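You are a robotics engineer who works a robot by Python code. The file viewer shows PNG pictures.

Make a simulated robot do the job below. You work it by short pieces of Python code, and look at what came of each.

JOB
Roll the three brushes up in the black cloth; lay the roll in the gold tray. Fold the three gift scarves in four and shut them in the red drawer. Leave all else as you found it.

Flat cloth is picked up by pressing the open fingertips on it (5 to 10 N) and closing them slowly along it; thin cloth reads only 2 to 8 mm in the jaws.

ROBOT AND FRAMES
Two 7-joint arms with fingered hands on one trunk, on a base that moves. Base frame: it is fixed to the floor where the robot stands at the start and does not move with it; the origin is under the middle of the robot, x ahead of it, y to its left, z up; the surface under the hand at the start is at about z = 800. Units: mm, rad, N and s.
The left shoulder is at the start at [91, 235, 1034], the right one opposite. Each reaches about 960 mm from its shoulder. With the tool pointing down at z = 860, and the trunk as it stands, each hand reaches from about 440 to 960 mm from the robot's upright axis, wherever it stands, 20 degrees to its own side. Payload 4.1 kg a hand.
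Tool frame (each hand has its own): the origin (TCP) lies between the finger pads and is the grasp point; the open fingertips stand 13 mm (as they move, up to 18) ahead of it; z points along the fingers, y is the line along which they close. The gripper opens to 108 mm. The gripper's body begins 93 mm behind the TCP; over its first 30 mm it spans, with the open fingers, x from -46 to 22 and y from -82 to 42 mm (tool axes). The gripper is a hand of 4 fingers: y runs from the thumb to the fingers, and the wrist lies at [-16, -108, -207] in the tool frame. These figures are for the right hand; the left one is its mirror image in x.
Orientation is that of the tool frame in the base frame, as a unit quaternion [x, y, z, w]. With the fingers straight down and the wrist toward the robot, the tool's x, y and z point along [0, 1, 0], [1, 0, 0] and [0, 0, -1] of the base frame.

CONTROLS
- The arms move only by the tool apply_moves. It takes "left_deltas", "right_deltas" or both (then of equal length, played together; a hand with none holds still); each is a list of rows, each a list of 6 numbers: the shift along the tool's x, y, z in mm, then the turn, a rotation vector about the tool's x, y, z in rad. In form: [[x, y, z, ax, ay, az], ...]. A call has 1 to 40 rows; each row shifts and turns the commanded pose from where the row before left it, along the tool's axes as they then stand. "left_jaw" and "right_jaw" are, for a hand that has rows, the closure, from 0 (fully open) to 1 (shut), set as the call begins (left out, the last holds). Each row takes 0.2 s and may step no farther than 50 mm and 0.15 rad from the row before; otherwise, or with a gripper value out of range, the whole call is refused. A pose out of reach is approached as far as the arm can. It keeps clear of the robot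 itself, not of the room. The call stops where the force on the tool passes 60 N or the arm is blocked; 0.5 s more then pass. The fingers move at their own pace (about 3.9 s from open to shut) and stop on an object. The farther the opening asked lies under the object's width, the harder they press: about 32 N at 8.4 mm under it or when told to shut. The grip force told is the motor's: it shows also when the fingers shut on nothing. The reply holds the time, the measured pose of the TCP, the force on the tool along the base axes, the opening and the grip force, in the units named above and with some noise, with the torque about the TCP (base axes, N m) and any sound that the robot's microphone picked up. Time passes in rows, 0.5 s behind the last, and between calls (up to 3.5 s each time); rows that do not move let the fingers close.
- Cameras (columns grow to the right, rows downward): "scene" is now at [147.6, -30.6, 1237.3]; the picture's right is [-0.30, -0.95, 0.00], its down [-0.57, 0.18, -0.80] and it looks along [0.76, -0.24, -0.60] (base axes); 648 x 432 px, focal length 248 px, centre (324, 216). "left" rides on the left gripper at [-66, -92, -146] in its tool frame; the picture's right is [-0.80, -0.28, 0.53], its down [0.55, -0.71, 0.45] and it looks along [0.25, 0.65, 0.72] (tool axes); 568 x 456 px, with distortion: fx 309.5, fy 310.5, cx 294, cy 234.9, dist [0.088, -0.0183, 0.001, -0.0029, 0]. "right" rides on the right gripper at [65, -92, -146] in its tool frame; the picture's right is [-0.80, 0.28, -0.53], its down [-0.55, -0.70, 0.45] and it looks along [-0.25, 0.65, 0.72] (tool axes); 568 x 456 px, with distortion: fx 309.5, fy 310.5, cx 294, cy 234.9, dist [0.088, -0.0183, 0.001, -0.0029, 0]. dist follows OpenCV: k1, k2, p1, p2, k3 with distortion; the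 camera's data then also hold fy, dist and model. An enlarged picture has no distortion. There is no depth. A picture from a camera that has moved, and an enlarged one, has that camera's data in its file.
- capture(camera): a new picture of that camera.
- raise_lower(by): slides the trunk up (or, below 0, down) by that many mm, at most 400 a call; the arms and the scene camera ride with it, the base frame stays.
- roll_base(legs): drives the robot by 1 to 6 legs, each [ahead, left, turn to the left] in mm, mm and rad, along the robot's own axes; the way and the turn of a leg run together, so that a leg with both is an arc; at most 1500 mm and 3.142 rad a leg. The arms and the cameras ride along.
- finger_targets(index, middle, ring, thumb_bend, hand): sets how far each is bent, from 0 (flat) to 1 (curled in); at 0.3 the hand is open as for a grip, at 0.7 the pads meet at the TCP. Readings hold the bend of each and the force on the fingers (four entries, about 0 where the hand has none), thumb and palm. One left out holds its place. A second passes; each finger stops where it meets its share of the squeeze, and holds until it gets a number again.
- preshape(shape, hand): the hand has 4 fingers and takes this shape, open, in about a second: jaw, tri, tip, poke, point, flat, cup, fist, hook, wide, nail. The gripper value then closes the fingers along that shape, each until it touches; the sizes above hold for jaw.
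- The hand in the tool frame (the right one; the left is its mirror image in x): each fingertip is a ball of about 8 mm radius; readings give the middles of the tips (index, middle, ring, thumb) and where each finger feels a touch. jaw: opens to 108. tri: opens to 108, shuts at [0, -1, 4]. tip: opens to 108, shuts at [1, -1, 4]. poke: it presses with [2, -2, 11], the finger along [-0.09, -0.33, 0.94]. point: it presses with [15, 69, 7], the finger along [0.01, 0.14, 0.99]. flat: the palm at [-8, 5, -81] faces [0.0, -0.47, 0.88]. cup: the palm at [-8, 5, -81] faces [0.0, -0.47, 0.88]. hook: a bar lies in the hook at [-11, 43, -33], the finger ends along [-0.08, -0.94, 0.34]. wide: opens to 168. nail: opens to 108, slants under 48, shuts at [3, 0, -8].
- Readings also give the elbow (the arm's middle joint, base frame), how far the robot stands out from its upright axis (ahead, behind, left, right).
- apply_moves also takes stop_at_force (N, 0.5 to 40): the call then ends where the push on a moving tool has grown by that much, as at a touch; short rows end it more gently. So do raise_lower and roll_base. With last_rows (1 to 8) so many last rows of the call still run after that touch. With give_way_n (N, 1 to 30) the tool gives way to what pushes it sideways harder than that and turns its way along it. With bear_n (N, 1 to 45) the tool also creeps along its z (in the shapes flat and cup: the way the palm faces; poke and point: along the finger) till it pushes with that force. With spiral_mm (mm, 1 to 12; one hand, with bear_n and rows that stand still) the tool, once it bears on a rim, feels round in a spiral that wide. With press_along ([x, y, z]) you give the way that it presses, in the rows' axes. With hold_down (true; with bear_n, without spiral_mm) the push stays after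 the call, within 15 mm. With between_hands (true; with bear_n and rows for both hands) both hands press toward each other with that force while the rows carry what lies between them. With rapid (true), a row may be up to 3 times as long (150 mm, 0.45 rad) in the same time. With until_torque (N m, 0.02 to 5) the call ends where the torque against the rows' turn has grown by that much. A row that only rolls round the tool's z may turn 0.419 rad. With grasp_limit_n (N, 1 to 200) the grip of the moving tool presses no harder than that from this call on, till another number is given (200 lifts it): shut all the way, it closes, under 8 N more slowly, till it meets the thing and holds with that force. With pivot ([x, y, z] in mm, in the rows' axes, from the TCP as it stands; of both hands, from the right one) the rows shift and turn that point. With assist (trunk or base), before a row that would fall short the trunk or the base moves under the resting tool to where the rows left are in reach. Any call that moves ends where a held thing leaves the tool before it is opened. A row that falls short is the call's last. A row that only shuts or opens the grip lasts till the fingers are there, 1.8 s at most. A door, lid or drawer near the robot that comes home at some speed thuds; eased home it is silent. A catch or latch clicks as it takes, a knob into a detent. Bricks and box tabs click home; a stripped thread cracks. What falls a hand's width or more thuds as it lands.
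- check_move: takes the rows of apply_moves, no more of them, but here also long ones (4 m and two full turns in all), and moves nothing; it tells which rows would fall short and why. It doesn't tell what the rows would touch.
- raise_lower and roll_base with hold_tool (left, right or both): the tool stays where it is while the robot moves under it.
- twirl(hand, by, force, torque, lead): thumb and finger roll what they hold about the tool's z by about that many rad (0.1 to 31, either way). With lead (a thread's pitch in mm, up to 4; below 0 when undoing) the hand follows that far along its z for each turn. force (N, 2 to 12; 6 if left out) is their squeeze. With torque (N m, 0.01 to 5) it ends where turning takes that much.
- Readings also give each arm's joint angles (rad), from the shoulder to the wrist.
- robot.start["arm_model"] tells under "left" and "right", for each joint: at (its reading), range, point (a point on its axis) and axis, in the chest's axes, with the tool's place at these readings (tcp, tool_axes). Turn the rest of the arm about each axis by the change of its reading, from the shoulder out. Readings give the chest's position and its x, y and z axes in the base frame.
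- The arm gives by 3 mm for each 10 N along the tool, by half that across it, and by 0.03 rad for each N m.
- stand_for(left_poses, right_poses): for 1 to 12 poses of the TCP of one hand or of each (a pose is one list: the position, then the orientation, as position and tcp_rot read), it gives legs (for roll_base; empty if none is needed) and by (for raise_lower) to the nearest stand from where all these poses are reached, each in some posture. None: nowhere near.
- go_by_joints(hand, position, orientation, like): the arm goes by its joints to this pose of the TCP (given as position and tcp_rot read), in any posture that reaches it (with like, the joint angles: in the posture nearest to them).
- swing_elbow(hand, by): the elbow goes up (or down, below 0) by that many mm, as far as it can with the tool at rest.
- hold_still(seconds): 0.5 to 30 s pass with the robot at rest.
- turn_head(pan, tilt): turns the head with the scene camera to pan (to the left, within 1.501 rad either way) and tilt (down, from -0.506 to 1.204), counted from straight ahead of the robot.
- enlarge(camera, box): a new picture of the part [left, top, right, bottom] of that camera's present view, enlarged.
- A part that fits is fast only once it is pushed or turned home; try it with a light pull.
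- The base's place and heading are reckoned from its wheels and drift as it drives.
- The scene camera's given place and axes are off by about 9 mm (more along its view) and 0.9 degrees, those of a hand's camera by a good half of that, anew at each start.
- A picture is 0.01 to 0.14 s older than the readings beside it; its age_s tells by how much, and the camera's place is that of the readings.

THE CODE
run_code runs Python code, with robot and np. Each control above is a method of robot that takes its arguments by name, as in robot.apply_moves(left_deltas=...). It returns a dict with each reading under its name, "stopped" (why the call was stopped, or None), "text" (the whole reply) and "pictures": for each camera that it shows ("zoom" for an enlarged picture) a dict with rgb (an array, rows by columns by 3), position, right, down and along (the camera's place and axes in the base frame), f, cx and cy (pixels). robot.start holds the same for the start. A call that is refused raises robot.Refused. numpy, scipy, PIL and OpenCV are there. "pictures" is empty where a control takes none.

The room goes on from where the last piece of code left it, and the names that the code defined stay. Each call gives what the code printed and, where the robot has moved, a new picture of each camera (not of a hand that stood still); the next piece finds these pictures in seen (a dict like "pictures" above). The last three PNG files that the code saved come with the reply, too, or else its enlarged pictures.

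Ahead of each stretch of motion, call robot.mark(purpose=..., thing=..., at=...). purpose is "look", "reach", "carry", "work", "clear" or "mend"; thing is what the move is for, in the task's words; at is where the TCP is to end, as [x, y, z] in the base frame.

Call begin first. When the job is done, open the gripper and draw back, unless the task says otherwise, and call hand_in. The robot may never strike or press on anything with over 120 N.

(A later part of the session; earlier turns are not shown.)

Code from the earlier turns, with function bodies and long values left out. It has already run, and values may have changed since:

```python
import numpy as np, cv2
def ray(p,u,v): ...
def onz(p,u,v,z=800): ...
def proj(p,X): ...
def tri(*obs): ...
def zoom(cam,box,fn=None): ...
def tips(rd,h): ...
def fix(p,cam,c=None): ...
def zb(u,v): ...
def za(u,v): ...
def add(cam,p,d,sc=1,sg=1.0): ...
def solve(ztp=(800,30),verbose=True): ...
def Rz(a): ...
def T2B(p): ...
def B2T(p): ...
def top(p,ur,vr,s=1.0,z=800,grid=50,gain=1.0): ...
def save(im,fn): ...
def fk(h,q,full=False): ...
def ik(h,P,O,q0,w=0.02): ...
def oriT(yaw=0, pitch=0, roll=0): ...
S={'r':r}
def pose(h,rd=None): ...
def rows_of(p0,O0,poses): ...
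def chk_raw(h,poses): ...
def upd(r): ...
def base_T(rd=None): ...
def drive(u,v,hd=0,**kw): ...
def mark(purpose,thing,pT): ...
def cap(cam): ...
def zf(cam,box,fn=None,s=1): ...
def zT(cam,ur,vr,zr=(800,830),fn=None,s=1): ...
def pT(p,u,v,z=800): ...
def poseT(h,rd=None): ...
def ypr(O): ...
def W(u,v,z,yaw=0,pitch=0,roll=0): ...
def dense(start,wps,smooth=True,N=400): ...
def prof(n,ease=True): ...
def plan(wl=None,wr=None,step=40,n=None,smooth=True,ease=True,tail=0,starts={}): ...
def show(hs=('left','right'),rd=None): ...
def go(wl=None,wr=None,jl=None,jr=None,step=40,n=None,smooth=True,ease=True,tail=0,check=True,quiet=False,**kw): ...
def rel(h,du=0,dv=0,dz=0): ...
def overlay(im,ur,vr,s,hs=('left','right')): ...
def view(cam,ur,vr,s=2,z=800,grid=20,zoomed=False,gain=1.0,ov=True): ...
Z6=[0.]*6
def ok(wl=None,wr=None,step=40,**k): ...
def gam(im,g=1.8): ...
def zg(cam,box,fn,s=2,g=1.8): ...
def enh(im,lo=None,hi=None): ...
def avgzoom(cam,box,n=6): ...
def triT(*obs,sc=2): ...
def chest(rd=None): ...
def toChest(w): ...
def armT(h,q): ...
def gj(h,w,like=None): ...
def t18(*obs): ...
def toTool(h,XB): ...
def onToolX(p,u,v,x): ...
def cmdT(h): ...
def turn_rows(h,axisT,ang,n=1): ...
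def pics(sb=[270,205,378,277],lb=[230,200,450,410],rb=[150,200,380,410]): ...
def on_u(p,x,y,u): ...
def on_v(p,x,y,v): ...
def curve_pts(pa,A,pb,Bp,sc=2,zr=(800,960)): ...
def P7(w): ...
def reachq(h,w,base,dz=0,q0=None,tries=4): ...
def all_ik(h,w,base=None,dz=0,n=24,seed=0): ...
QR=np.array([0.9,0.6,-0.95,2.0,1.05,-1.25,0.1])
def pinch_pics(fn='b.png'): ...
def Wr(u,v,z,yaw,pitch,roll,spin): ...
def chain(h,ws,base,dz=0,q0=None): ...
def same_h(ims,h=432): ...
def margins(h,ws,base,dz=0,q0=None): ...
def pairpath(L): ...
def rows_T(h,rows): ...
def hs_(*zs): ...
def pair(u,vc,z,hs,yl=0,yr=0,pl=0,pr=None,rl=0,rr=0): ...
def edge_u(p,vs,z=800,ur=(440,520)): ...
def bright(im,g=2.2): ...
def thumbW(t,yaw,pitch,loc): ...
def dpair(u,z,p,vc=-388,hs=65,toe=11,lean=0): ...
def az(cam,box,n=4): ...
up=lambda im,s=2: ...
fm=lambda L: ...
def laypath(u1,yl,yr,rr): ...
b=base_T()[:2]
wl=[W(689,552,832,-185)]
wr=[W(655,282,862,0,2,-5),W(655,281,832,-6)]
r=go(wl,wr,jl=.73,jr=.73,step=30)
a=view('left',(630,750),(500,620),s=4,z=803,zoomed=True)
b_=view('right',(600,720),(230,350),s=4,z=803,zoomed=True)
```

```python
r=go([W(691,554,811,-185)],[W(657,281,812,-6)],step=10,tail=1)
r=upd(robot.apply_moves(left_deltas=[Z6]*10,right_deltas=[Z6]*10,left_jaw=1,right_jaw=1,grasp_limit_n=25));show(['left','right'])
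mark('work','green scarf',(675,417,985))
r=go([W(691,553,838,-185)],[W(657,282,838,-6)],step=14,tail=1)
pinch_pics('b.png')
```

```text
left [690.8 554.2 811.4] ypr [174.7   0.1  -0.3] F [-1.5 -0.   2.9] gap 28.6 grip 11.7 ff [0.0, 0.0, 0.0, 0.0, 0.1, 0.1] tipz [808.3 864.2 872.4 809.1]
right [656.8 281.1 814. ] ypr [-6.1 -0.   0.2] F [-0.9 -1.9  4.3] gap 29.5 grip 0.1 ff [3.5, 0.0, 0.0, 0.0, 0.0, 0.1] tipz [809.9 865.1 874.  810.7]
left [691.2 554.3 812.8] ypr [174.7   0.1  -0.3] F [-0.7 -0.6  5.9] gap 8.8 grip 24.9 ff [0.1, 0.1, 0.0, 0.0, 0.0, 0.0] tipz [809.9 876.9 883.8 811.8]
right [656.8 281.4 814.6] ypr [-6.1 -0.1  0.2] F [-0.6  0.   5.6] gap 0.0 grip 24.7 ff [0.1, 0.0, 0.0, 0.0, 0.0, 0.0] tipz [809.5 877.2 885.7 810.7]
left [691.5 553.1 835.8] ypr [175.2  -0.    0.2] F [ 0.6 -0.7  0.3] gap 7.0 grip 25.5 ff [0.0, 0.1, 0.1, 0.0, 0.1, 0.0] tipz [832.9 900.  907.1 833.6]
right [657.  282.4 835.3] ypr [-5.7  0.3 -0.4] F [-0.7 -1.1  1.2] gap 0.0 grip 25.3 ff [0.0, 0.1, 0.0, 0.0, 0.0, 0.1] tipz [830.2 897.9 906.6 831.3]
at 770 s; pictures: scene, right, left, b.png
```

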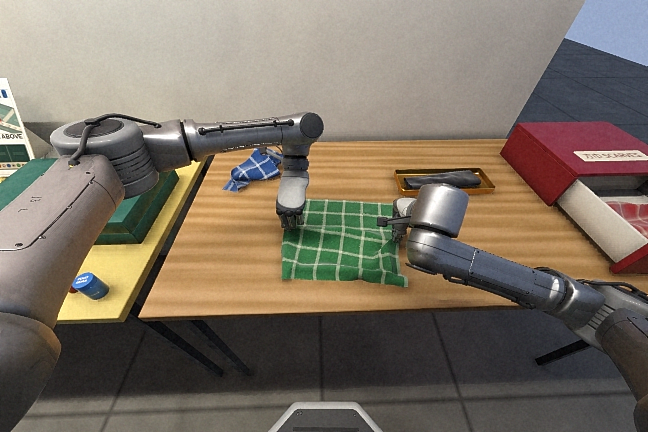

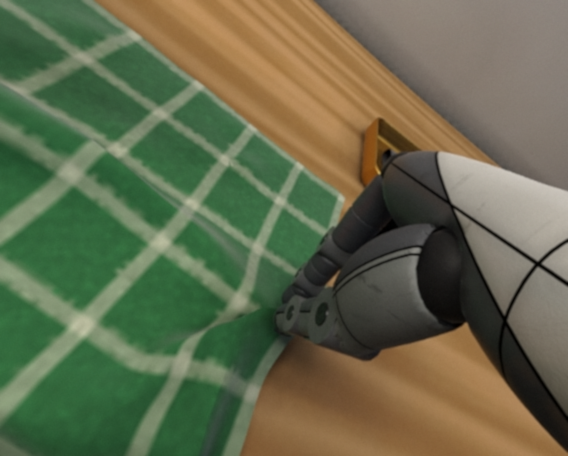

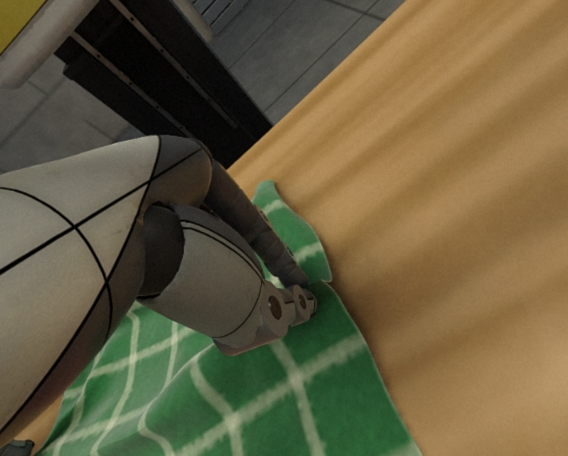

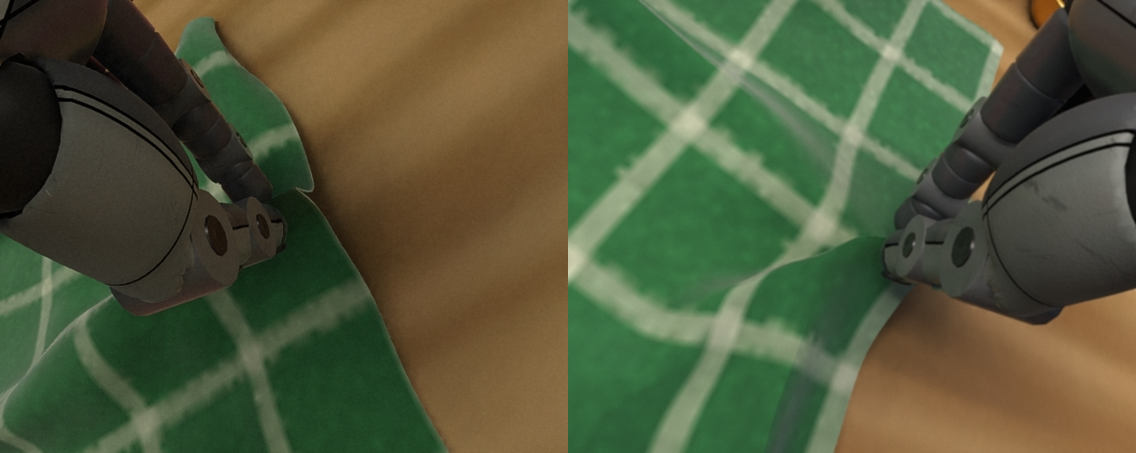

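```python
qL=np.array(S['r']['left_joint angles'])
for bu in (-20,-50,-80):
  for d in (100,140,180):
    base=(bu,470);vL=470+d
    R_=[Wr(468,vL-15,803,0,72,0,0),Wr(470,vL-90,905,0,72,0,30),Wr(470,vL-165,932,0,72,0,55),Wr(470,vL-240,905,0,72,0,76),Wr(470,vL-305,822,0,72,0,100)]
    L_=[W(510,vL-18,985,-180,-10),W(457,vL-18,910,-180,-10),W(587,vL-18,822,-180,-10),W(587,vL-35,860,-165,-8),W(587,vL-80,912,-135,-5),W(587,vL-160,940,-90),W(587,vL-235,915,-45),W(587,vL-285,865,-15),W(587,vL-310,824,0)]
    ml=margins('left',L_,base,0,qL);mr=margins('right',R_,base,0,QR)
    print(bu,d,'L',[(float(a),float(b),c) for a,b,c in ml],'R',min(float(x[1]) for x in mr),max(float(x[0]) for x in mr))
```

```text
-20 100 L [(0.0, 0.29, 6), (0.0, 0.44, 6), (0.0, 0.37, 6), (0.0, 0.41, 6), (0.0, 0.63, 6), (0.0, 0.76, 4), (0.0, 0.66, 4), (0.0, 0.67, 6), (0.0, 0.52, 2)] R 0.36 0.0
-20 140 L [(0.0, 0.28, 6), (0.0, 0.43, 4), (0.0, 0.37, 6), (0.0, 0.4, 6), (0.0, 0.62, 6), (0.0, 0.71, 4), (0.0, 0.58, 4), (0.0, 0.68, 6), (0.0, 0.54, 6)] R 0.29 0.0
-20 180 L [(0.0, 0.26, 6), (0.0, 0.4, 4), (0.0, 0.36, 6), (0.0, 0.39, 6), (0.0, 0.59, 6), (0.0, 0.68, 4), (0.0, 0.52, 4), (0.0, 0.63, 4), (0.0, 0.56, 6)] R 0.05 0.0
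-50 100 L [(0.0, 0.25, 6), (0.0, 0.4, 6), (0.0, 0.33, 6), (0.0, 0.36, 6), (0.0, 0.57, 6), (0.0, 0.89, 4), (0.0, 0.76, 4), (0.0, 0.68, 2), (0.0, 0.51, 2)] R 0.32 0.0
-50 140 L [(0.0, 0.24, 6), (0.0, 0.39, 6), (0.0, 0.33, 6), (0.0, 0.35, 6), (0.0, 0.56, 6), (0.0, 0.84, 4), (0.0, 0.68, 4), (0.0, 0.78, 6), (0.0, 0.62, 2)] R 0.26 0.0
-50 180 L [(0.0, 0.22, 6), (0.0, 0.38, 6), (0.0, 0.32, 6), (0.0, 0.34, 6), (0.0, 0.53, 6), (0.0, 0.81, 4), (0.0, 0.61, 4), (0.0, 0.72, 4), (0.0, 0.64, 6)] R 0.11 0.0
-80 100 L [(0.0, 0.2, 6), (0.0, 0.36, 6), (0.0, 0.28, 6), (0.0, 0.3, 6), (0.0, 0.5, 6), (0.0, 0.94, 5), (0.0, 0.87, 4), (0.0, 0.65, 2), (0.0, 0.48, 2)] R 0.33 0.0
-80 140 L [(0.0, 0.2, 6), (0.0, 0.36, 6), (0.0, 0.29, 6), (0.0, 0.3, 6), (0.0, 0.49, 6), (0.0, 0.91, 5), (0.0, 0.79, 4), (0.0, 0.76, 2), (0.0, 0.6, 2)] R 0.21 0.0
-80 180 L [(0.0, 0.18, 6), (0.0, 0.34, 6), (0.0, 0.28, 6), (0.0, 0.29, 6), (0.0, 0.47, 6), (0.0, 0.88, 5), (0.0, 0.72, 4), (0.0, 0.81, 6), (0.0, 0.66, 6)] R 0.16 0.0
at 770 s; pictures: none, as the robot has not moved
```

```python
wl=[W(688,556,910,-184,-4),W(680,566,992,-180,-10)];wr=[W(662,281,910,-4),W(680,289,992,0)]
print(ok(wl,wr))
r=go(wl,wr,step=25,tail=1)
r=drive(-80,450,0);show(['left','right'])
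z1=zT('scene',(450,520),(230,590),(800,1010));save(z1['rgb'],'a.png')
```

```text
(True, 'every row is in reach')
left [680.6 566.3 992. ] ypr [179.7  -9.7   0. ] F [0.6 0.2 0.8] gap 6.2 grip 24.8 ff [0.1, 0.0, 0.1, 0.0, 0.0, 0.0] tipz [ 987.8 1055.7 1062.9  991.2]
right [680.7 288.8 991.4] ypr [-0.1 -0.   0.3] F [-0.9 -3.4  1.3] gap 0.0 grip 25.3 ff [0.0, 0.1, 0.0, 0.1, 0.0, 0.0] tipz [ 986.3 1053.9 1062.5  987.5]
base [-88.2 448.5   0.4]
left [472.3 561.3 991.6] ypr [-178.7   -9.8    0.1] F [-1.3  0.1  0.5] gap 5.7 grip 24.8 ff [0.0, 0.0, 0.1, 0.1, 0.0, 0.1] tipz [ 987.4 1055.3 1062.5  990.9]
right [479.7 284.1 991.1] ypr [ 1.2 -0.2  0.3] F [-1.2 -1.9  1.2] gap 0.0 grip 24.8 ff [0.1, 0.1, 0.1, 0.0, 0.1, 0.0] tipz [ 986.  1053.7 1062.2  987.2]
at 779 s; pictures: scene, right, left, a.png
```

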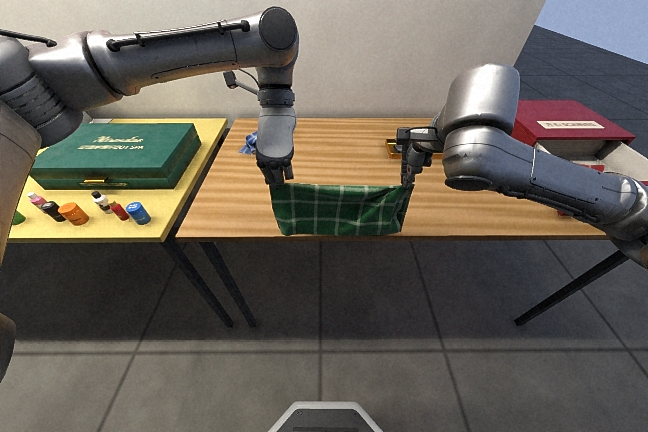

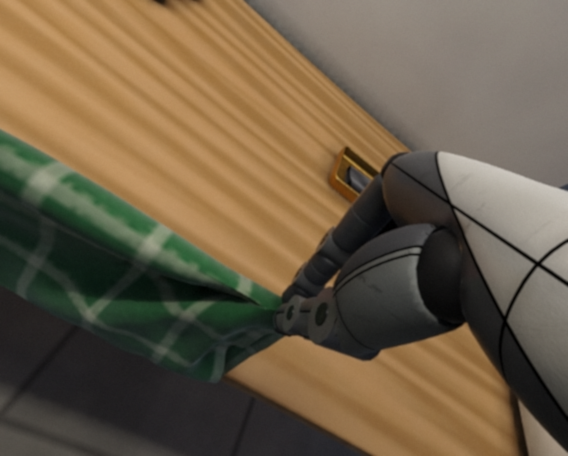

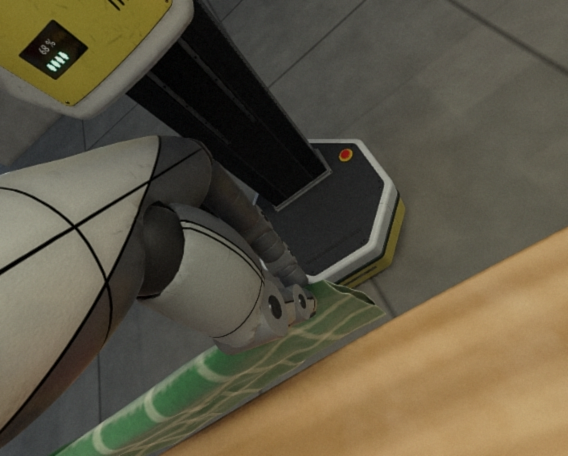

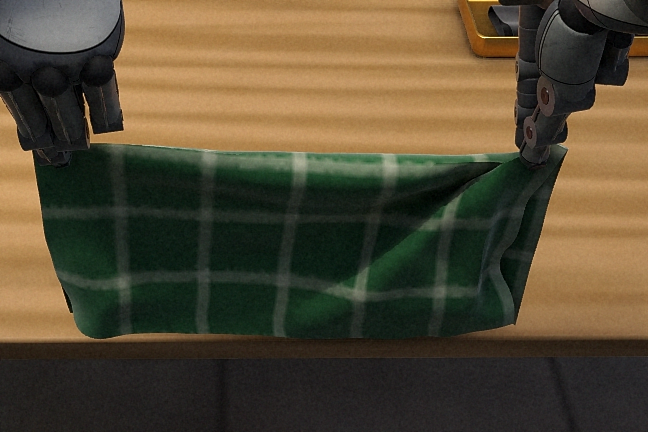

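```python
def table_edge(vs=(650,700,150,100)):
    out=[]
    for v in vs:
        z=zT('scene',(440,520),(v-30,v+30),(790,800));us,val=edge_u(z,[v-10,v,v+10]);m=val.mean(0);g=np.gradient(cv2.GaussianBlur(m[None],(5,1),0)[0]);out.append((v,float(us[g.argmax()])))
    return out
print(table_edge())
```

```text
[(650, 471.0), (700, 470.0), (150, 480.0), (100, 481.0)]
at 783 s; pictures: 1589_zoom.png, 1591_zoom.png, 1593_zoom.png
```

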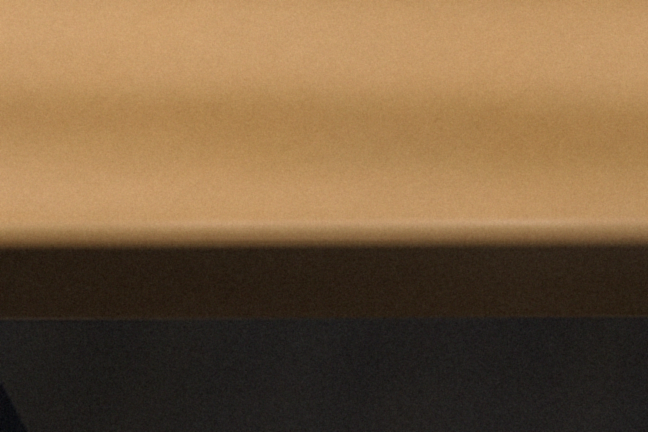

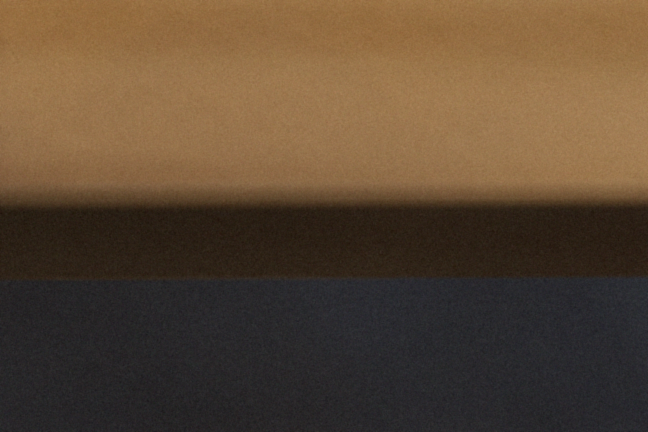

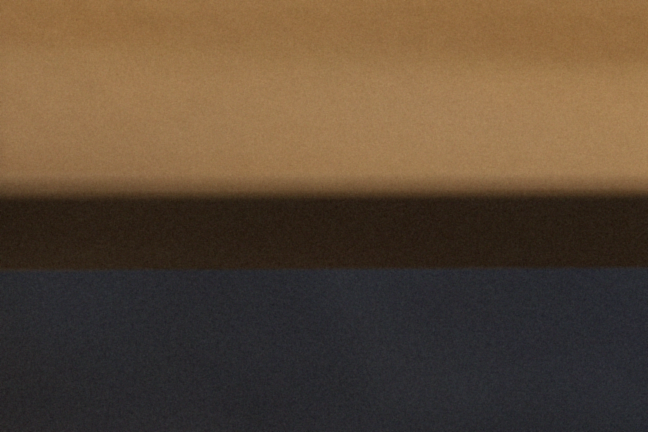

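```python
ue=lambda v:480-(v-150)*0.018
vl,vr=562,282
D=[(-22,960),(-24,912),(10,895),(60,863),(100,822)]
wl=[W(ue(vl)+d,vl,z,-179,-10+5*i/4) for i,(d,z) in enumerate(D)];wr=[W(ue(vr)+d,vr,z,1) for d,z in D]
print(ok(wl,wr,step=20))
r=go(wl,wr,step=20,tail=1)
z1=zT('scene',(430,640),(230,610),(760,830));save(z1['rgb'],'a.png')
save(view('scene',(420,660),(220,620),s=2.5,zoomed=True),'b.png')
```

```text
(True, 'every row is in reach')
left [572.7 561.6 822.2] ypr [-179.    -4.9    0.2] F [-1.3 -1.3  1. ] gap 5.5 grip 24.5 ff [0.0, 0.0, 0.0, 0.1, 0.0, 0.0] tipz [817.9 886.4 893.6 820.9]
right [577.1 281.8 822.4] ypr [ 1.2 -0.1 -0.1] F [-1.6 -0.5  2.4] gap 0.0 grip 25.2 ff [0.0, 0.0, 0.0, 0.0, 0.1, 0.1] tipz [817.3 885.  893.6 818.5]
at 791 s; pictures: scene, right, left, a.png, b.png
```

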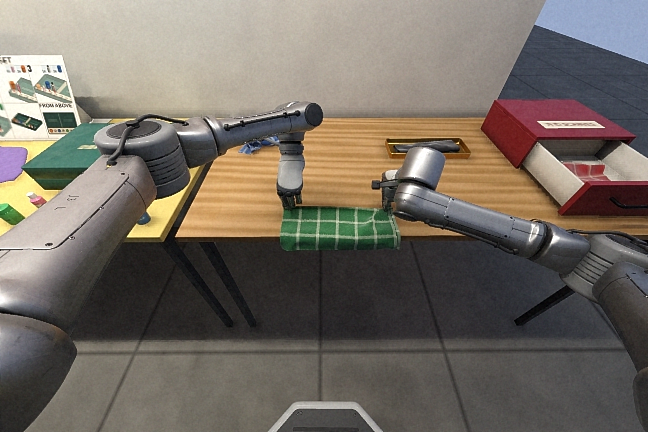

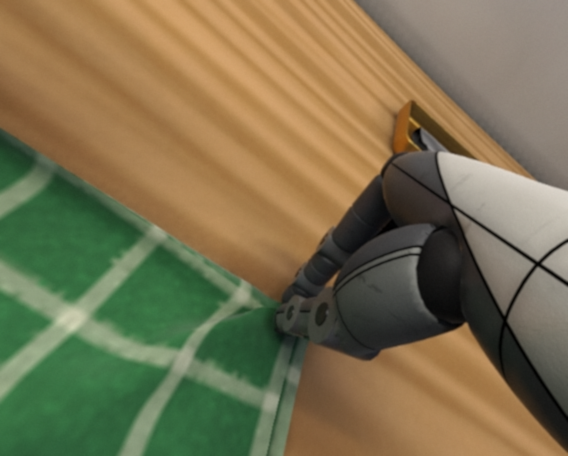

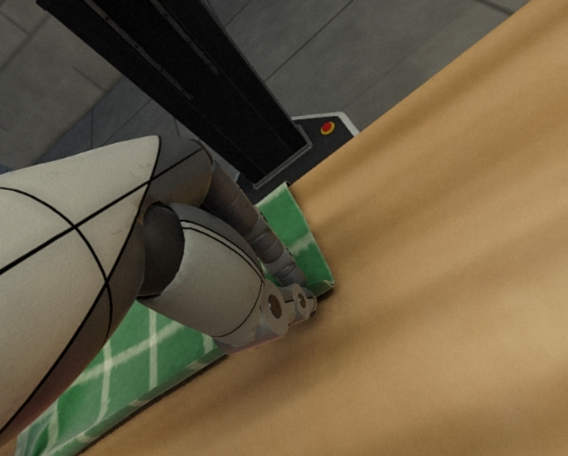

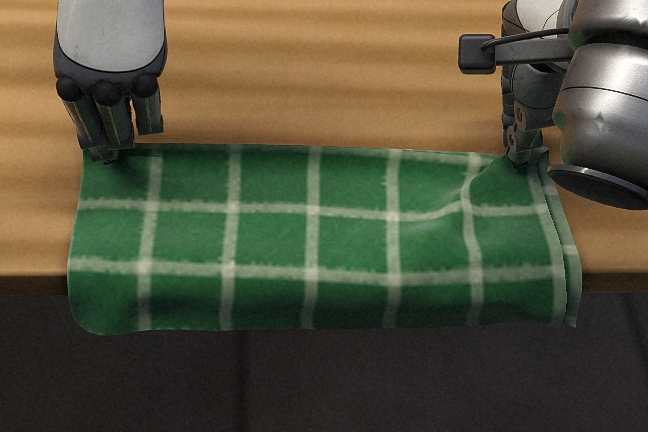

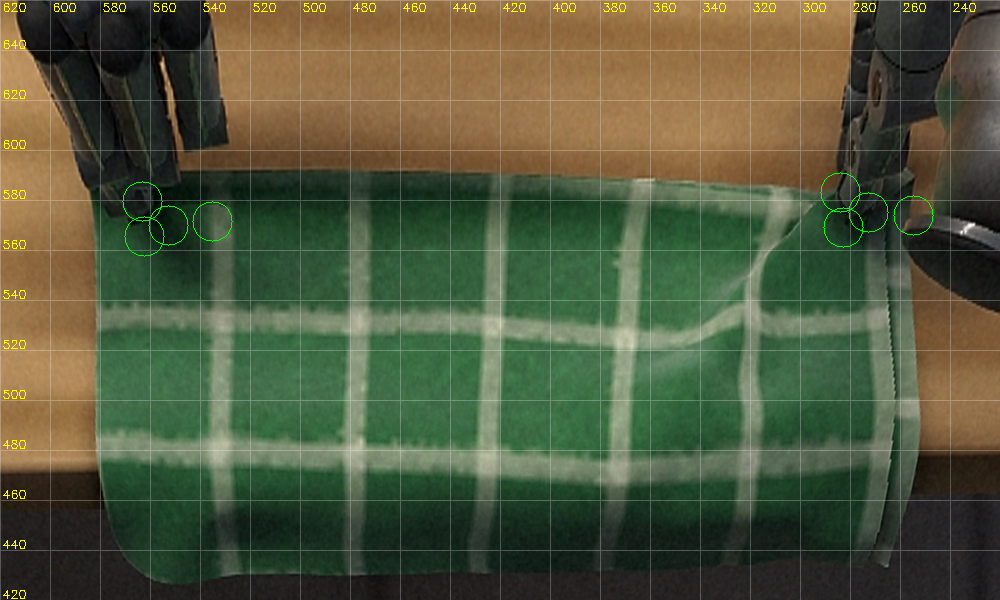

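```python
mark('work','green scarf',(592,281,819))
r=go([W(584,562,821,-179,-5)],[W(592,280,819,1)],step=10,quiet=True)
mark('clear','green scarf',(635,280,860))
r=upd(robot.apply_moves(right_deltas=[Z6]*2,right_jaw=.76))
r=go(None,[W(608,280,821,1),W(626,280,829,1),W(634,280,860,1)],step=10,quiet=True)
mark('reach','green scarf',(462,566,803))
wr=[W(575,300,900,1,20),W(475,365,880,1,48),W(412,485,820,1,68),W(412,565,786,1,72)]
print(ok(None,wr))
r=go(None,wr,jr=.56,step=40)
z1=zT('scene',(420,520),(520,610),(750,830));z2=zT('right',(430,490),(520,610),(750,830))
save(bright(hs_(z1,z2).astype(float),1.5),'a.png')
save(view('scene',(420,660),(220,620),s=2.5,zoomed=True),'b.png')
print(np.round(B2T(tips(r,'right')),1))
```

```text
(True, 'every row is in reach')
right [411.6 565.5 786.2] ypr [-0.1 72.1  0.9] F [-2.4 -2.7  1.1] gap 46.2 grip 0.0 ff [0.0, 0.0, 0.0, 0.0, 0.0, 0.0] tipz [813.7 798.  797.2 755.1]
[[424.8 565.2 813.7]
 [362.  555.2 798. ]
 [352.5 537.9 797.2]
 [404.2 562.2 755.1]]
at 801 s; pictures: scene, right, left, a.png, b.png
```

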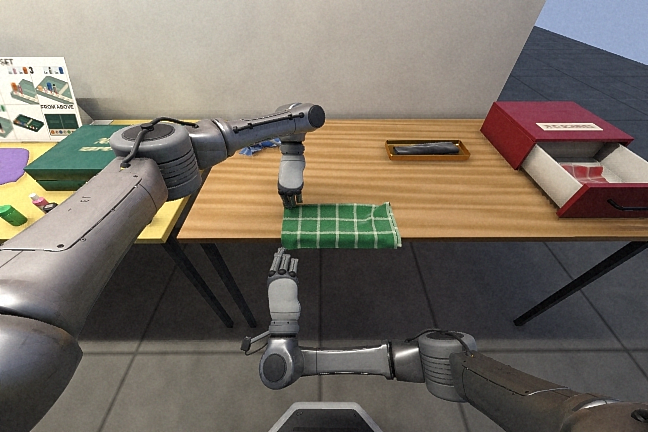

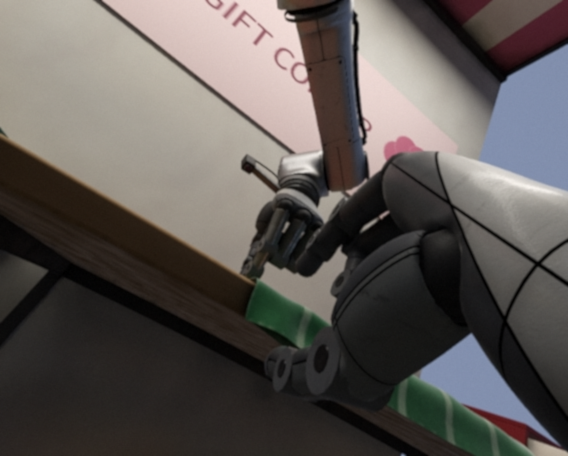

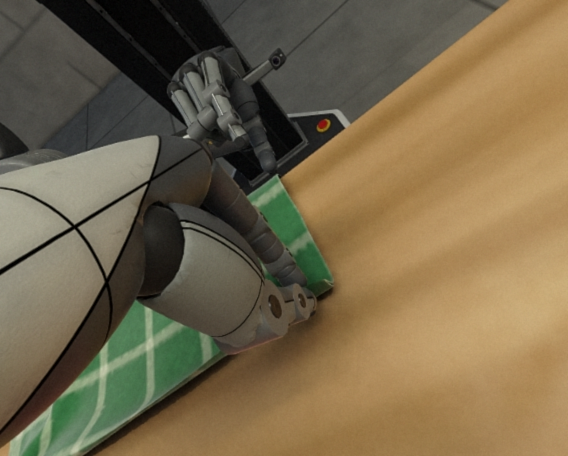

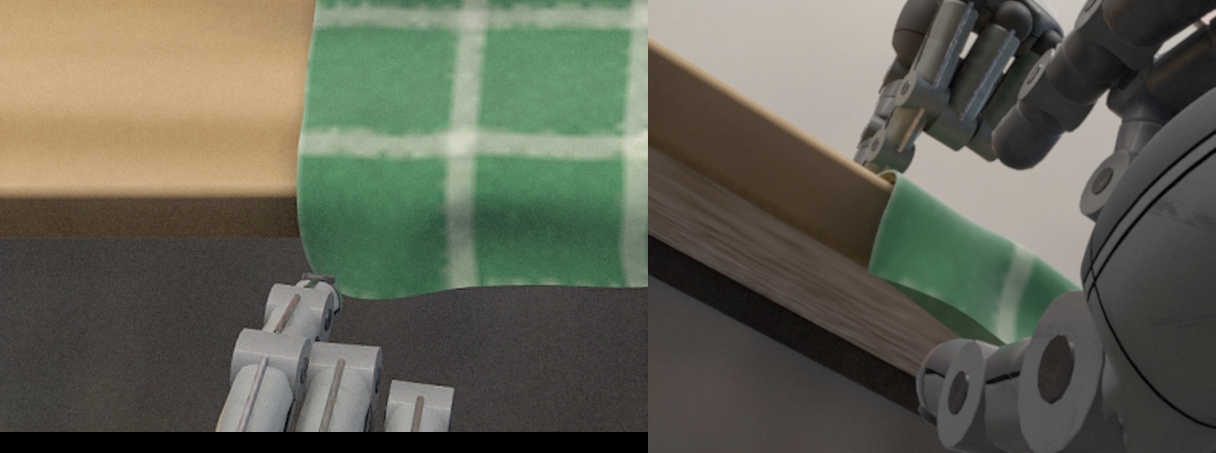

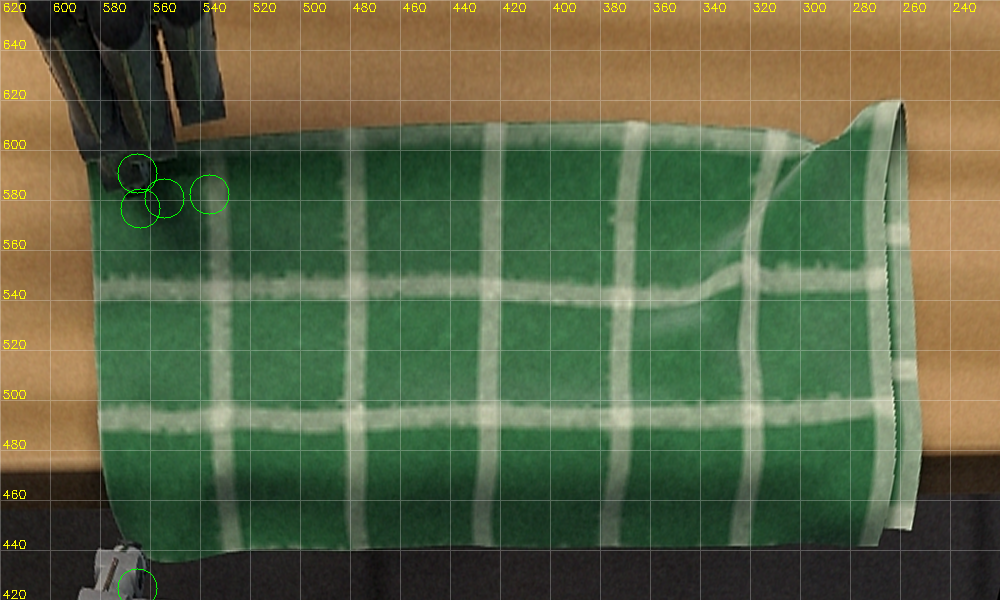

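```python
print('stripe end',triT((z1,465,288),(z2,357,341),sc=1))
for v in (572,576,580): print(v,'corner',np.round(on_v(z2,221,271,v),1),'top of edge',np.round(on_v(z2,240,178,v),1))
for u in (452,456,460,464,468): print(u,np.round(on_u(z1,360,298,u),1),np.round(on_u(z2,275,293,u),1),'dark',np.round(on_u(z2,320,330,u),1))
z3=az('right',[225,265,325,355]);save(up(bright(z3['rgb'].astype(float),2.0)),'a.png')
```

```text
stripe end (array([459.6, 529.9, 771.7]), [0.2, 0.2])
572 corner [475.5 572.  771.8] top of edge [515.  572.  807.5]
576 corner [459.9 576.  770. ] top of edge [496.7 576.  803.3]
580 corner [444.2 580.  768.3] top of edge [478.3 580.  799.1]
452 [452.  560.2 776.6] [452.  561.7 771.1] dark [452.  545.2 768.5]
456 [456.  561.3 770.9] [456.  560.4 771.6] dark [456.  543.5 769. ]
460 [460.  562.3 765.3] [460.  559.  772.1] dark [460.  541.9 769.4]
464 [464.  563.3 759.6] [464.  557.7 772.6] dark [464.  540.2 769.8]
468 [468.  564.4 754. ] [468.  556.4 773.1] dark [468.  538.6 770.3]
at 804 s; pictures: a.png
```

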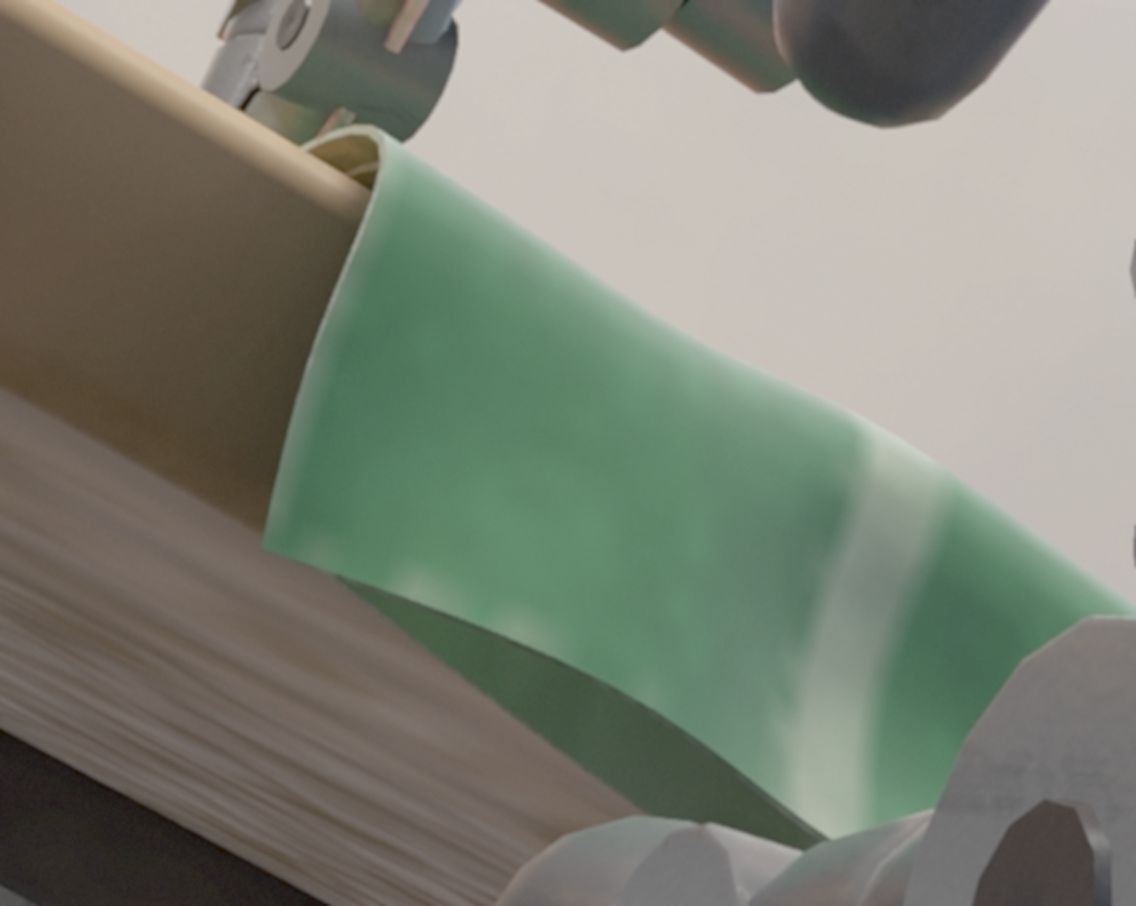

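```python
locR=np.array(r['right_fingertips'][3]);print(locR)
wr=[thumbW((440,558,754),1,80,locR),thumbW((476,556,756),1,84,locR),thumbW((477,556,759.5),1,84,locR)]
print(ok(None,wr),[np.round(w[0]) for w in wr])
r=go(None,wr,step=14)
print(np.round(B2T(tips(r,'right')),1))
z3=az('right',[215,250,345,390],2);save(up(bright(z3['rgb'].astype(float),1.8)),'a.png')
```

```text
[ -3.4 -31.9   2.5]
(True, 'every row is in reach') [array([443., 561., 786.]), array([477., 559., 788.]), array([478., 559., 791.])]
right [478.  559.8 791.1] ypr [ 5.3 83.6 -4.2] F [-3.1 -3.1  1.2] gap 46.2 grip 0.0 ff [0.0, 0.1, 0.0, 0.0, 0.0, 0.0] tipz [820.7 792.7 790.2 759.1]
[[485.3 559.8 820.7]
 [427.1 549.2 792.7]
 [418.  531.9 790.2]
 [477.  556.1 759.1]]
at 807 s; pictures: scene, right, a.png
```

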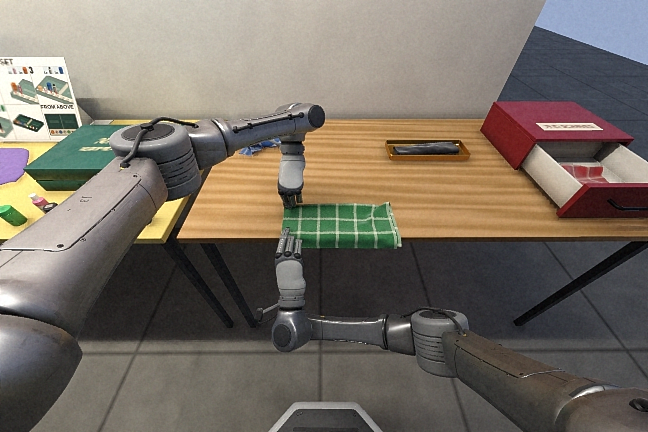

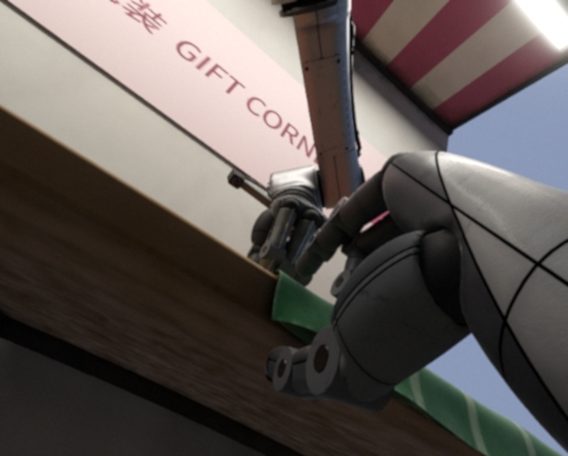

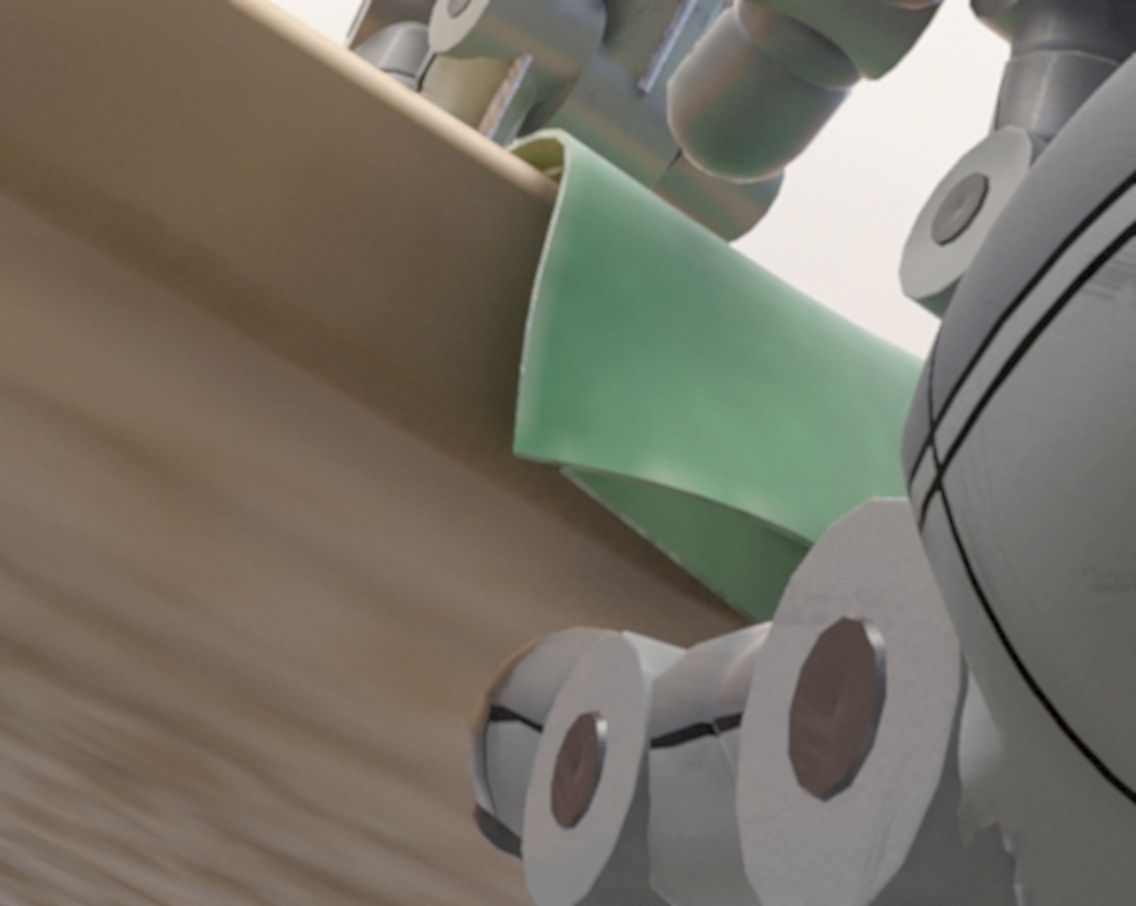

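```python
print('top corner',triT((z2,221*2,271*2),(z3,514,454)))
for u in (460,464,468,472,476): print(u,'lowcorner',np.round(on_u(z3,281,235,u),1),'low edge',np.round(on_u(z3,375,307,u),1),'| table bottom',np.round(on_u(z3,150,185,u),1),np.round(on_u(z2,100,207,u),1),'top',np.round(on_u(z3,200,48,u),1),np.round(on_u(z2,100,97,u),1))
```

```text
top corner (array([466.3, 574.2, 770.7]), [0.2, 0.2])
460 lowcorner [460.  572.3 769.2] low edge [460. 554. 767.] | table bottom [460.  593.3 765.7] [460.  613.4 769. ] top [460. 596. 788.] [460.  629.1 794.1]
464 lowcorner [464.  570.8 770.7] low edge [464.  552.  768.4] | table bottom [464.  592.4 767.1] [464.  613.  769.4] top [464.  595.2 790. ] [464.  629.1 795. ]
468 lowcorner [468.  569.3 772.1] low edge [468.  549.9 769.8] | table bottom [468.  591.5 768.5] [468.  612.7 769.9] top [468.  594.4 792.1] [468.  629.  795.8]
472 lowcorner [472.  567.8 773.6] low edge [472.  547.9 771.3] | table bottom [472.  590.6 769.9] [472.  612.4 770.3] top [472.  593.5 794.1] [472.  629.  796.7]
476 lowcorner [476.  566.3 775.1] low edge [476.  545.9 772.7] | table bottom [476.  589.7 771.3] [476.  612.1 770.7] top [476.  592.7 796.1] [476.  628.9 797.6]
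at 807 s; pictures: none, as the robot has not moved
```

```python
p0,O0=poseT('right')
r=go(None,[(p0+[-1,0,-4],O0)],jr=.655,n=3,ease=False,tail=1)
print(np.round(B2T(tips(r,'right')),1))
z3=az('right',[215,250,345,390],2);save(up(bright(z3['rgb'].astype(float),1.8)),'a.png')
```

```text
right [476.7 559.2 787.5] ypr [ 5.3 83.6 -4.2] F [-2.6 -3.6  0.8] gap 39.2 grip 0.1 ff [0.1, 0.1, 0.1, 0.0, 0.0, 0.1] tipz [813.5 789.1 785.5 760. ]
[[484.2 559.2 813.5]
 [425.8 548.6 789.1]
 [417.9 531.1 785.5]
 [476.8 556.6 760. ]]
at 812 s; pictures: scene, right, a.png
```

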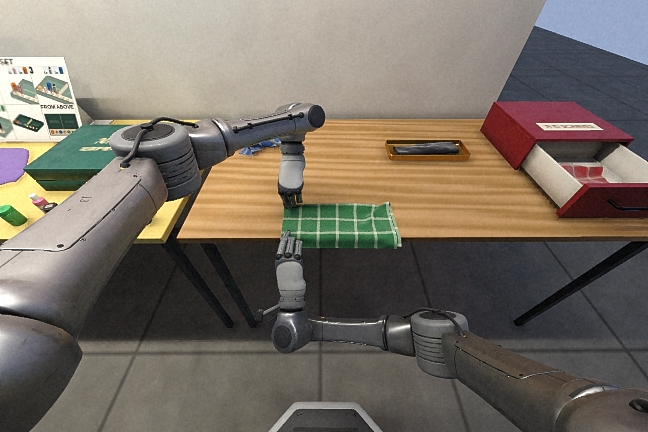

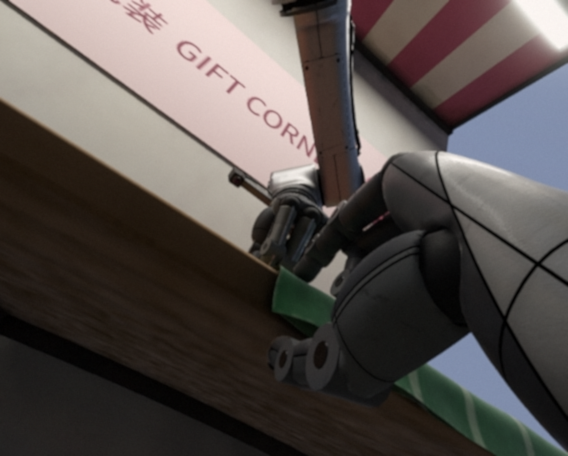

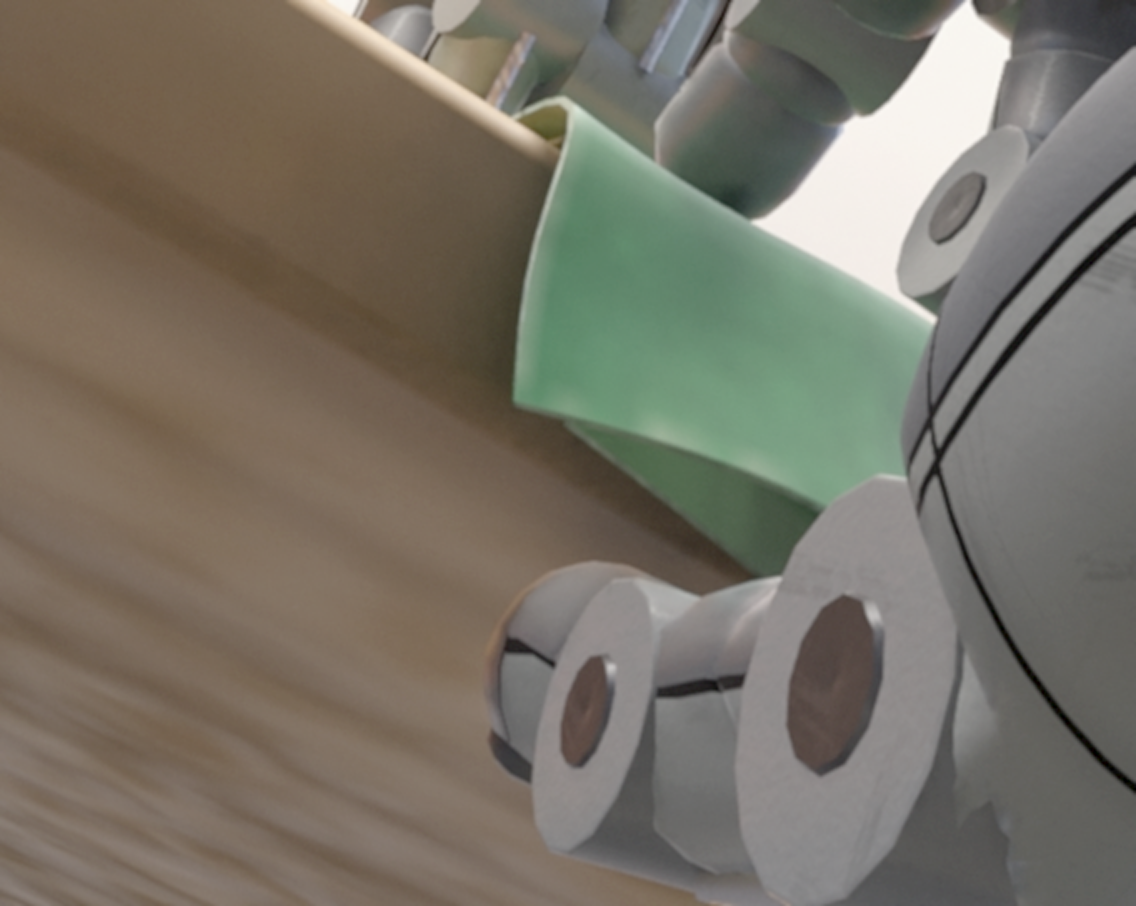

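```python
locF=np.array(r['right_fingertips'][0])
r=go(None,[thumbW((480,559,811),1,73.5,locF)],step=10,tail=1)
print(np.round(B2T(tips(r,'right')),1))
z3=az('right',[215,250,345,390],2);save(up(bright(z3['rgb'].astype(float),1.8)),'a.png')
```

```text
right [468.3 559.1 786.4] ypr [ 1.3 73.9 -0.1] F [-2.4 -2.1  1.6] gap 39.2 grip 0.1 ff [0.0, 0.0, 0.0, 0.0, 0.0, 0.0] tipz [810.8 796.6 794.2 759.3]
[[480.  559.  810.8]
 [418.4 548.4 796.6]
 [409.9 530.9 794.2]
 [463.8 556.5 759.3]]
at 818 s; pictures: scene, right, a.png
```

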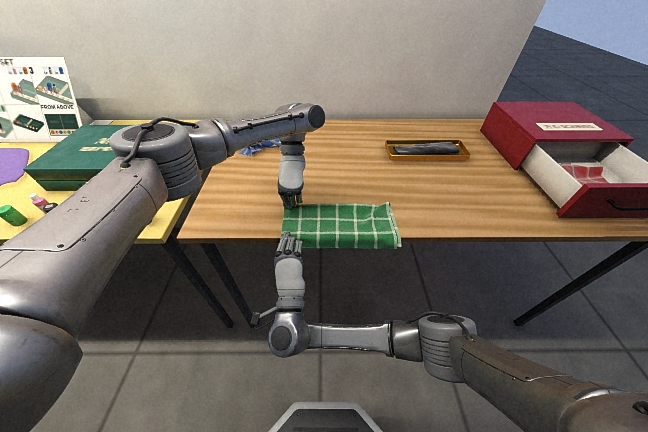

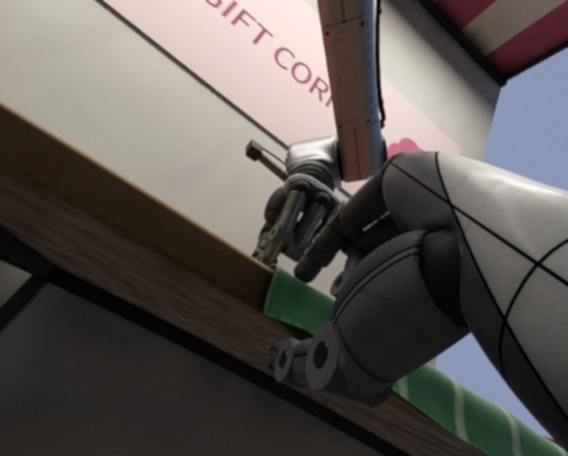

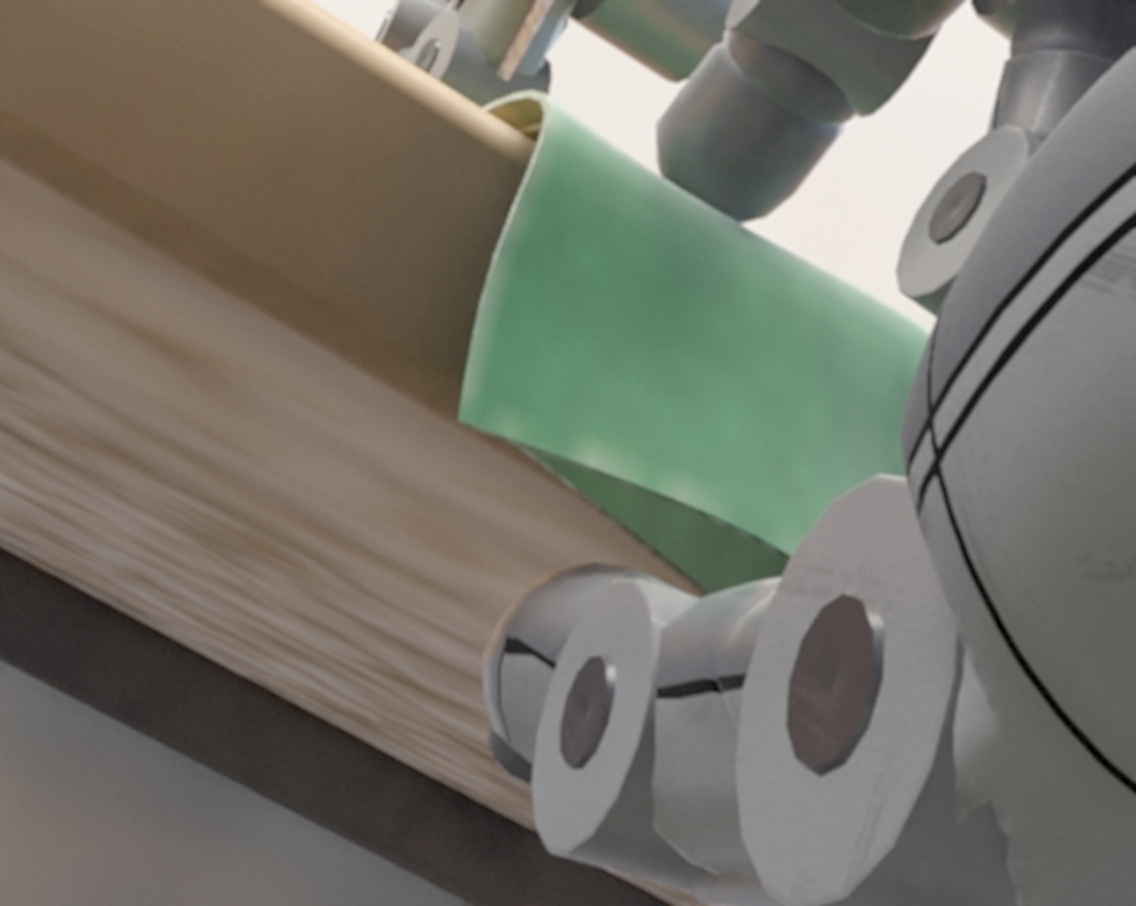

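```python
mark('reach','green scarf',(462,560,803))
loc2=np.array([-4.5,-42,2.4])
r=go([W(566,562,850,-179,-5),W(541,562,868,-179,-5)],[thumbW((470,556,746),1,82,loc2),thumbW((478,556,743),1,88,loc2)],jr=.38,step=8,tail=1)
print(np.round(B2T(tips(r,'right')),1))
z3=az('right',[200,230,370,420],2);z1=zT('scene',(420,600),(440,610),(750,880));save(bright(hs_(z1,z3).astype(float),1.5),'a.png')
```

```text
left [540.8 560.7 868. ] ypr [-179.    -4.8    0.2] F [ 0.5 -1.8  0.4] gap 5.3 grip 24.7 ff [0.0, 0.0, 0.0, 0.0, 0.1, 0.0] tipz [863.7 932.2 939.4 866.7]
right [476.5 560.7 784.8] ypr [ 0.6 87.6  0.2] F [-4.2 -3.5  0.5] gap 67.5 grip 0.0 ff [0.0, 0.0, 0.1, 0.0, 0.0, 0.1] tipz [825.3 782.9 778.5 743.1]
[[482.6 561.6 825.3]
 [425.5 550.3 782.9]
 [417.8 532.9 778.5]
 [478.  556.8 743.1]]
at 822 s; pictures: scene, right, left, a.png
```

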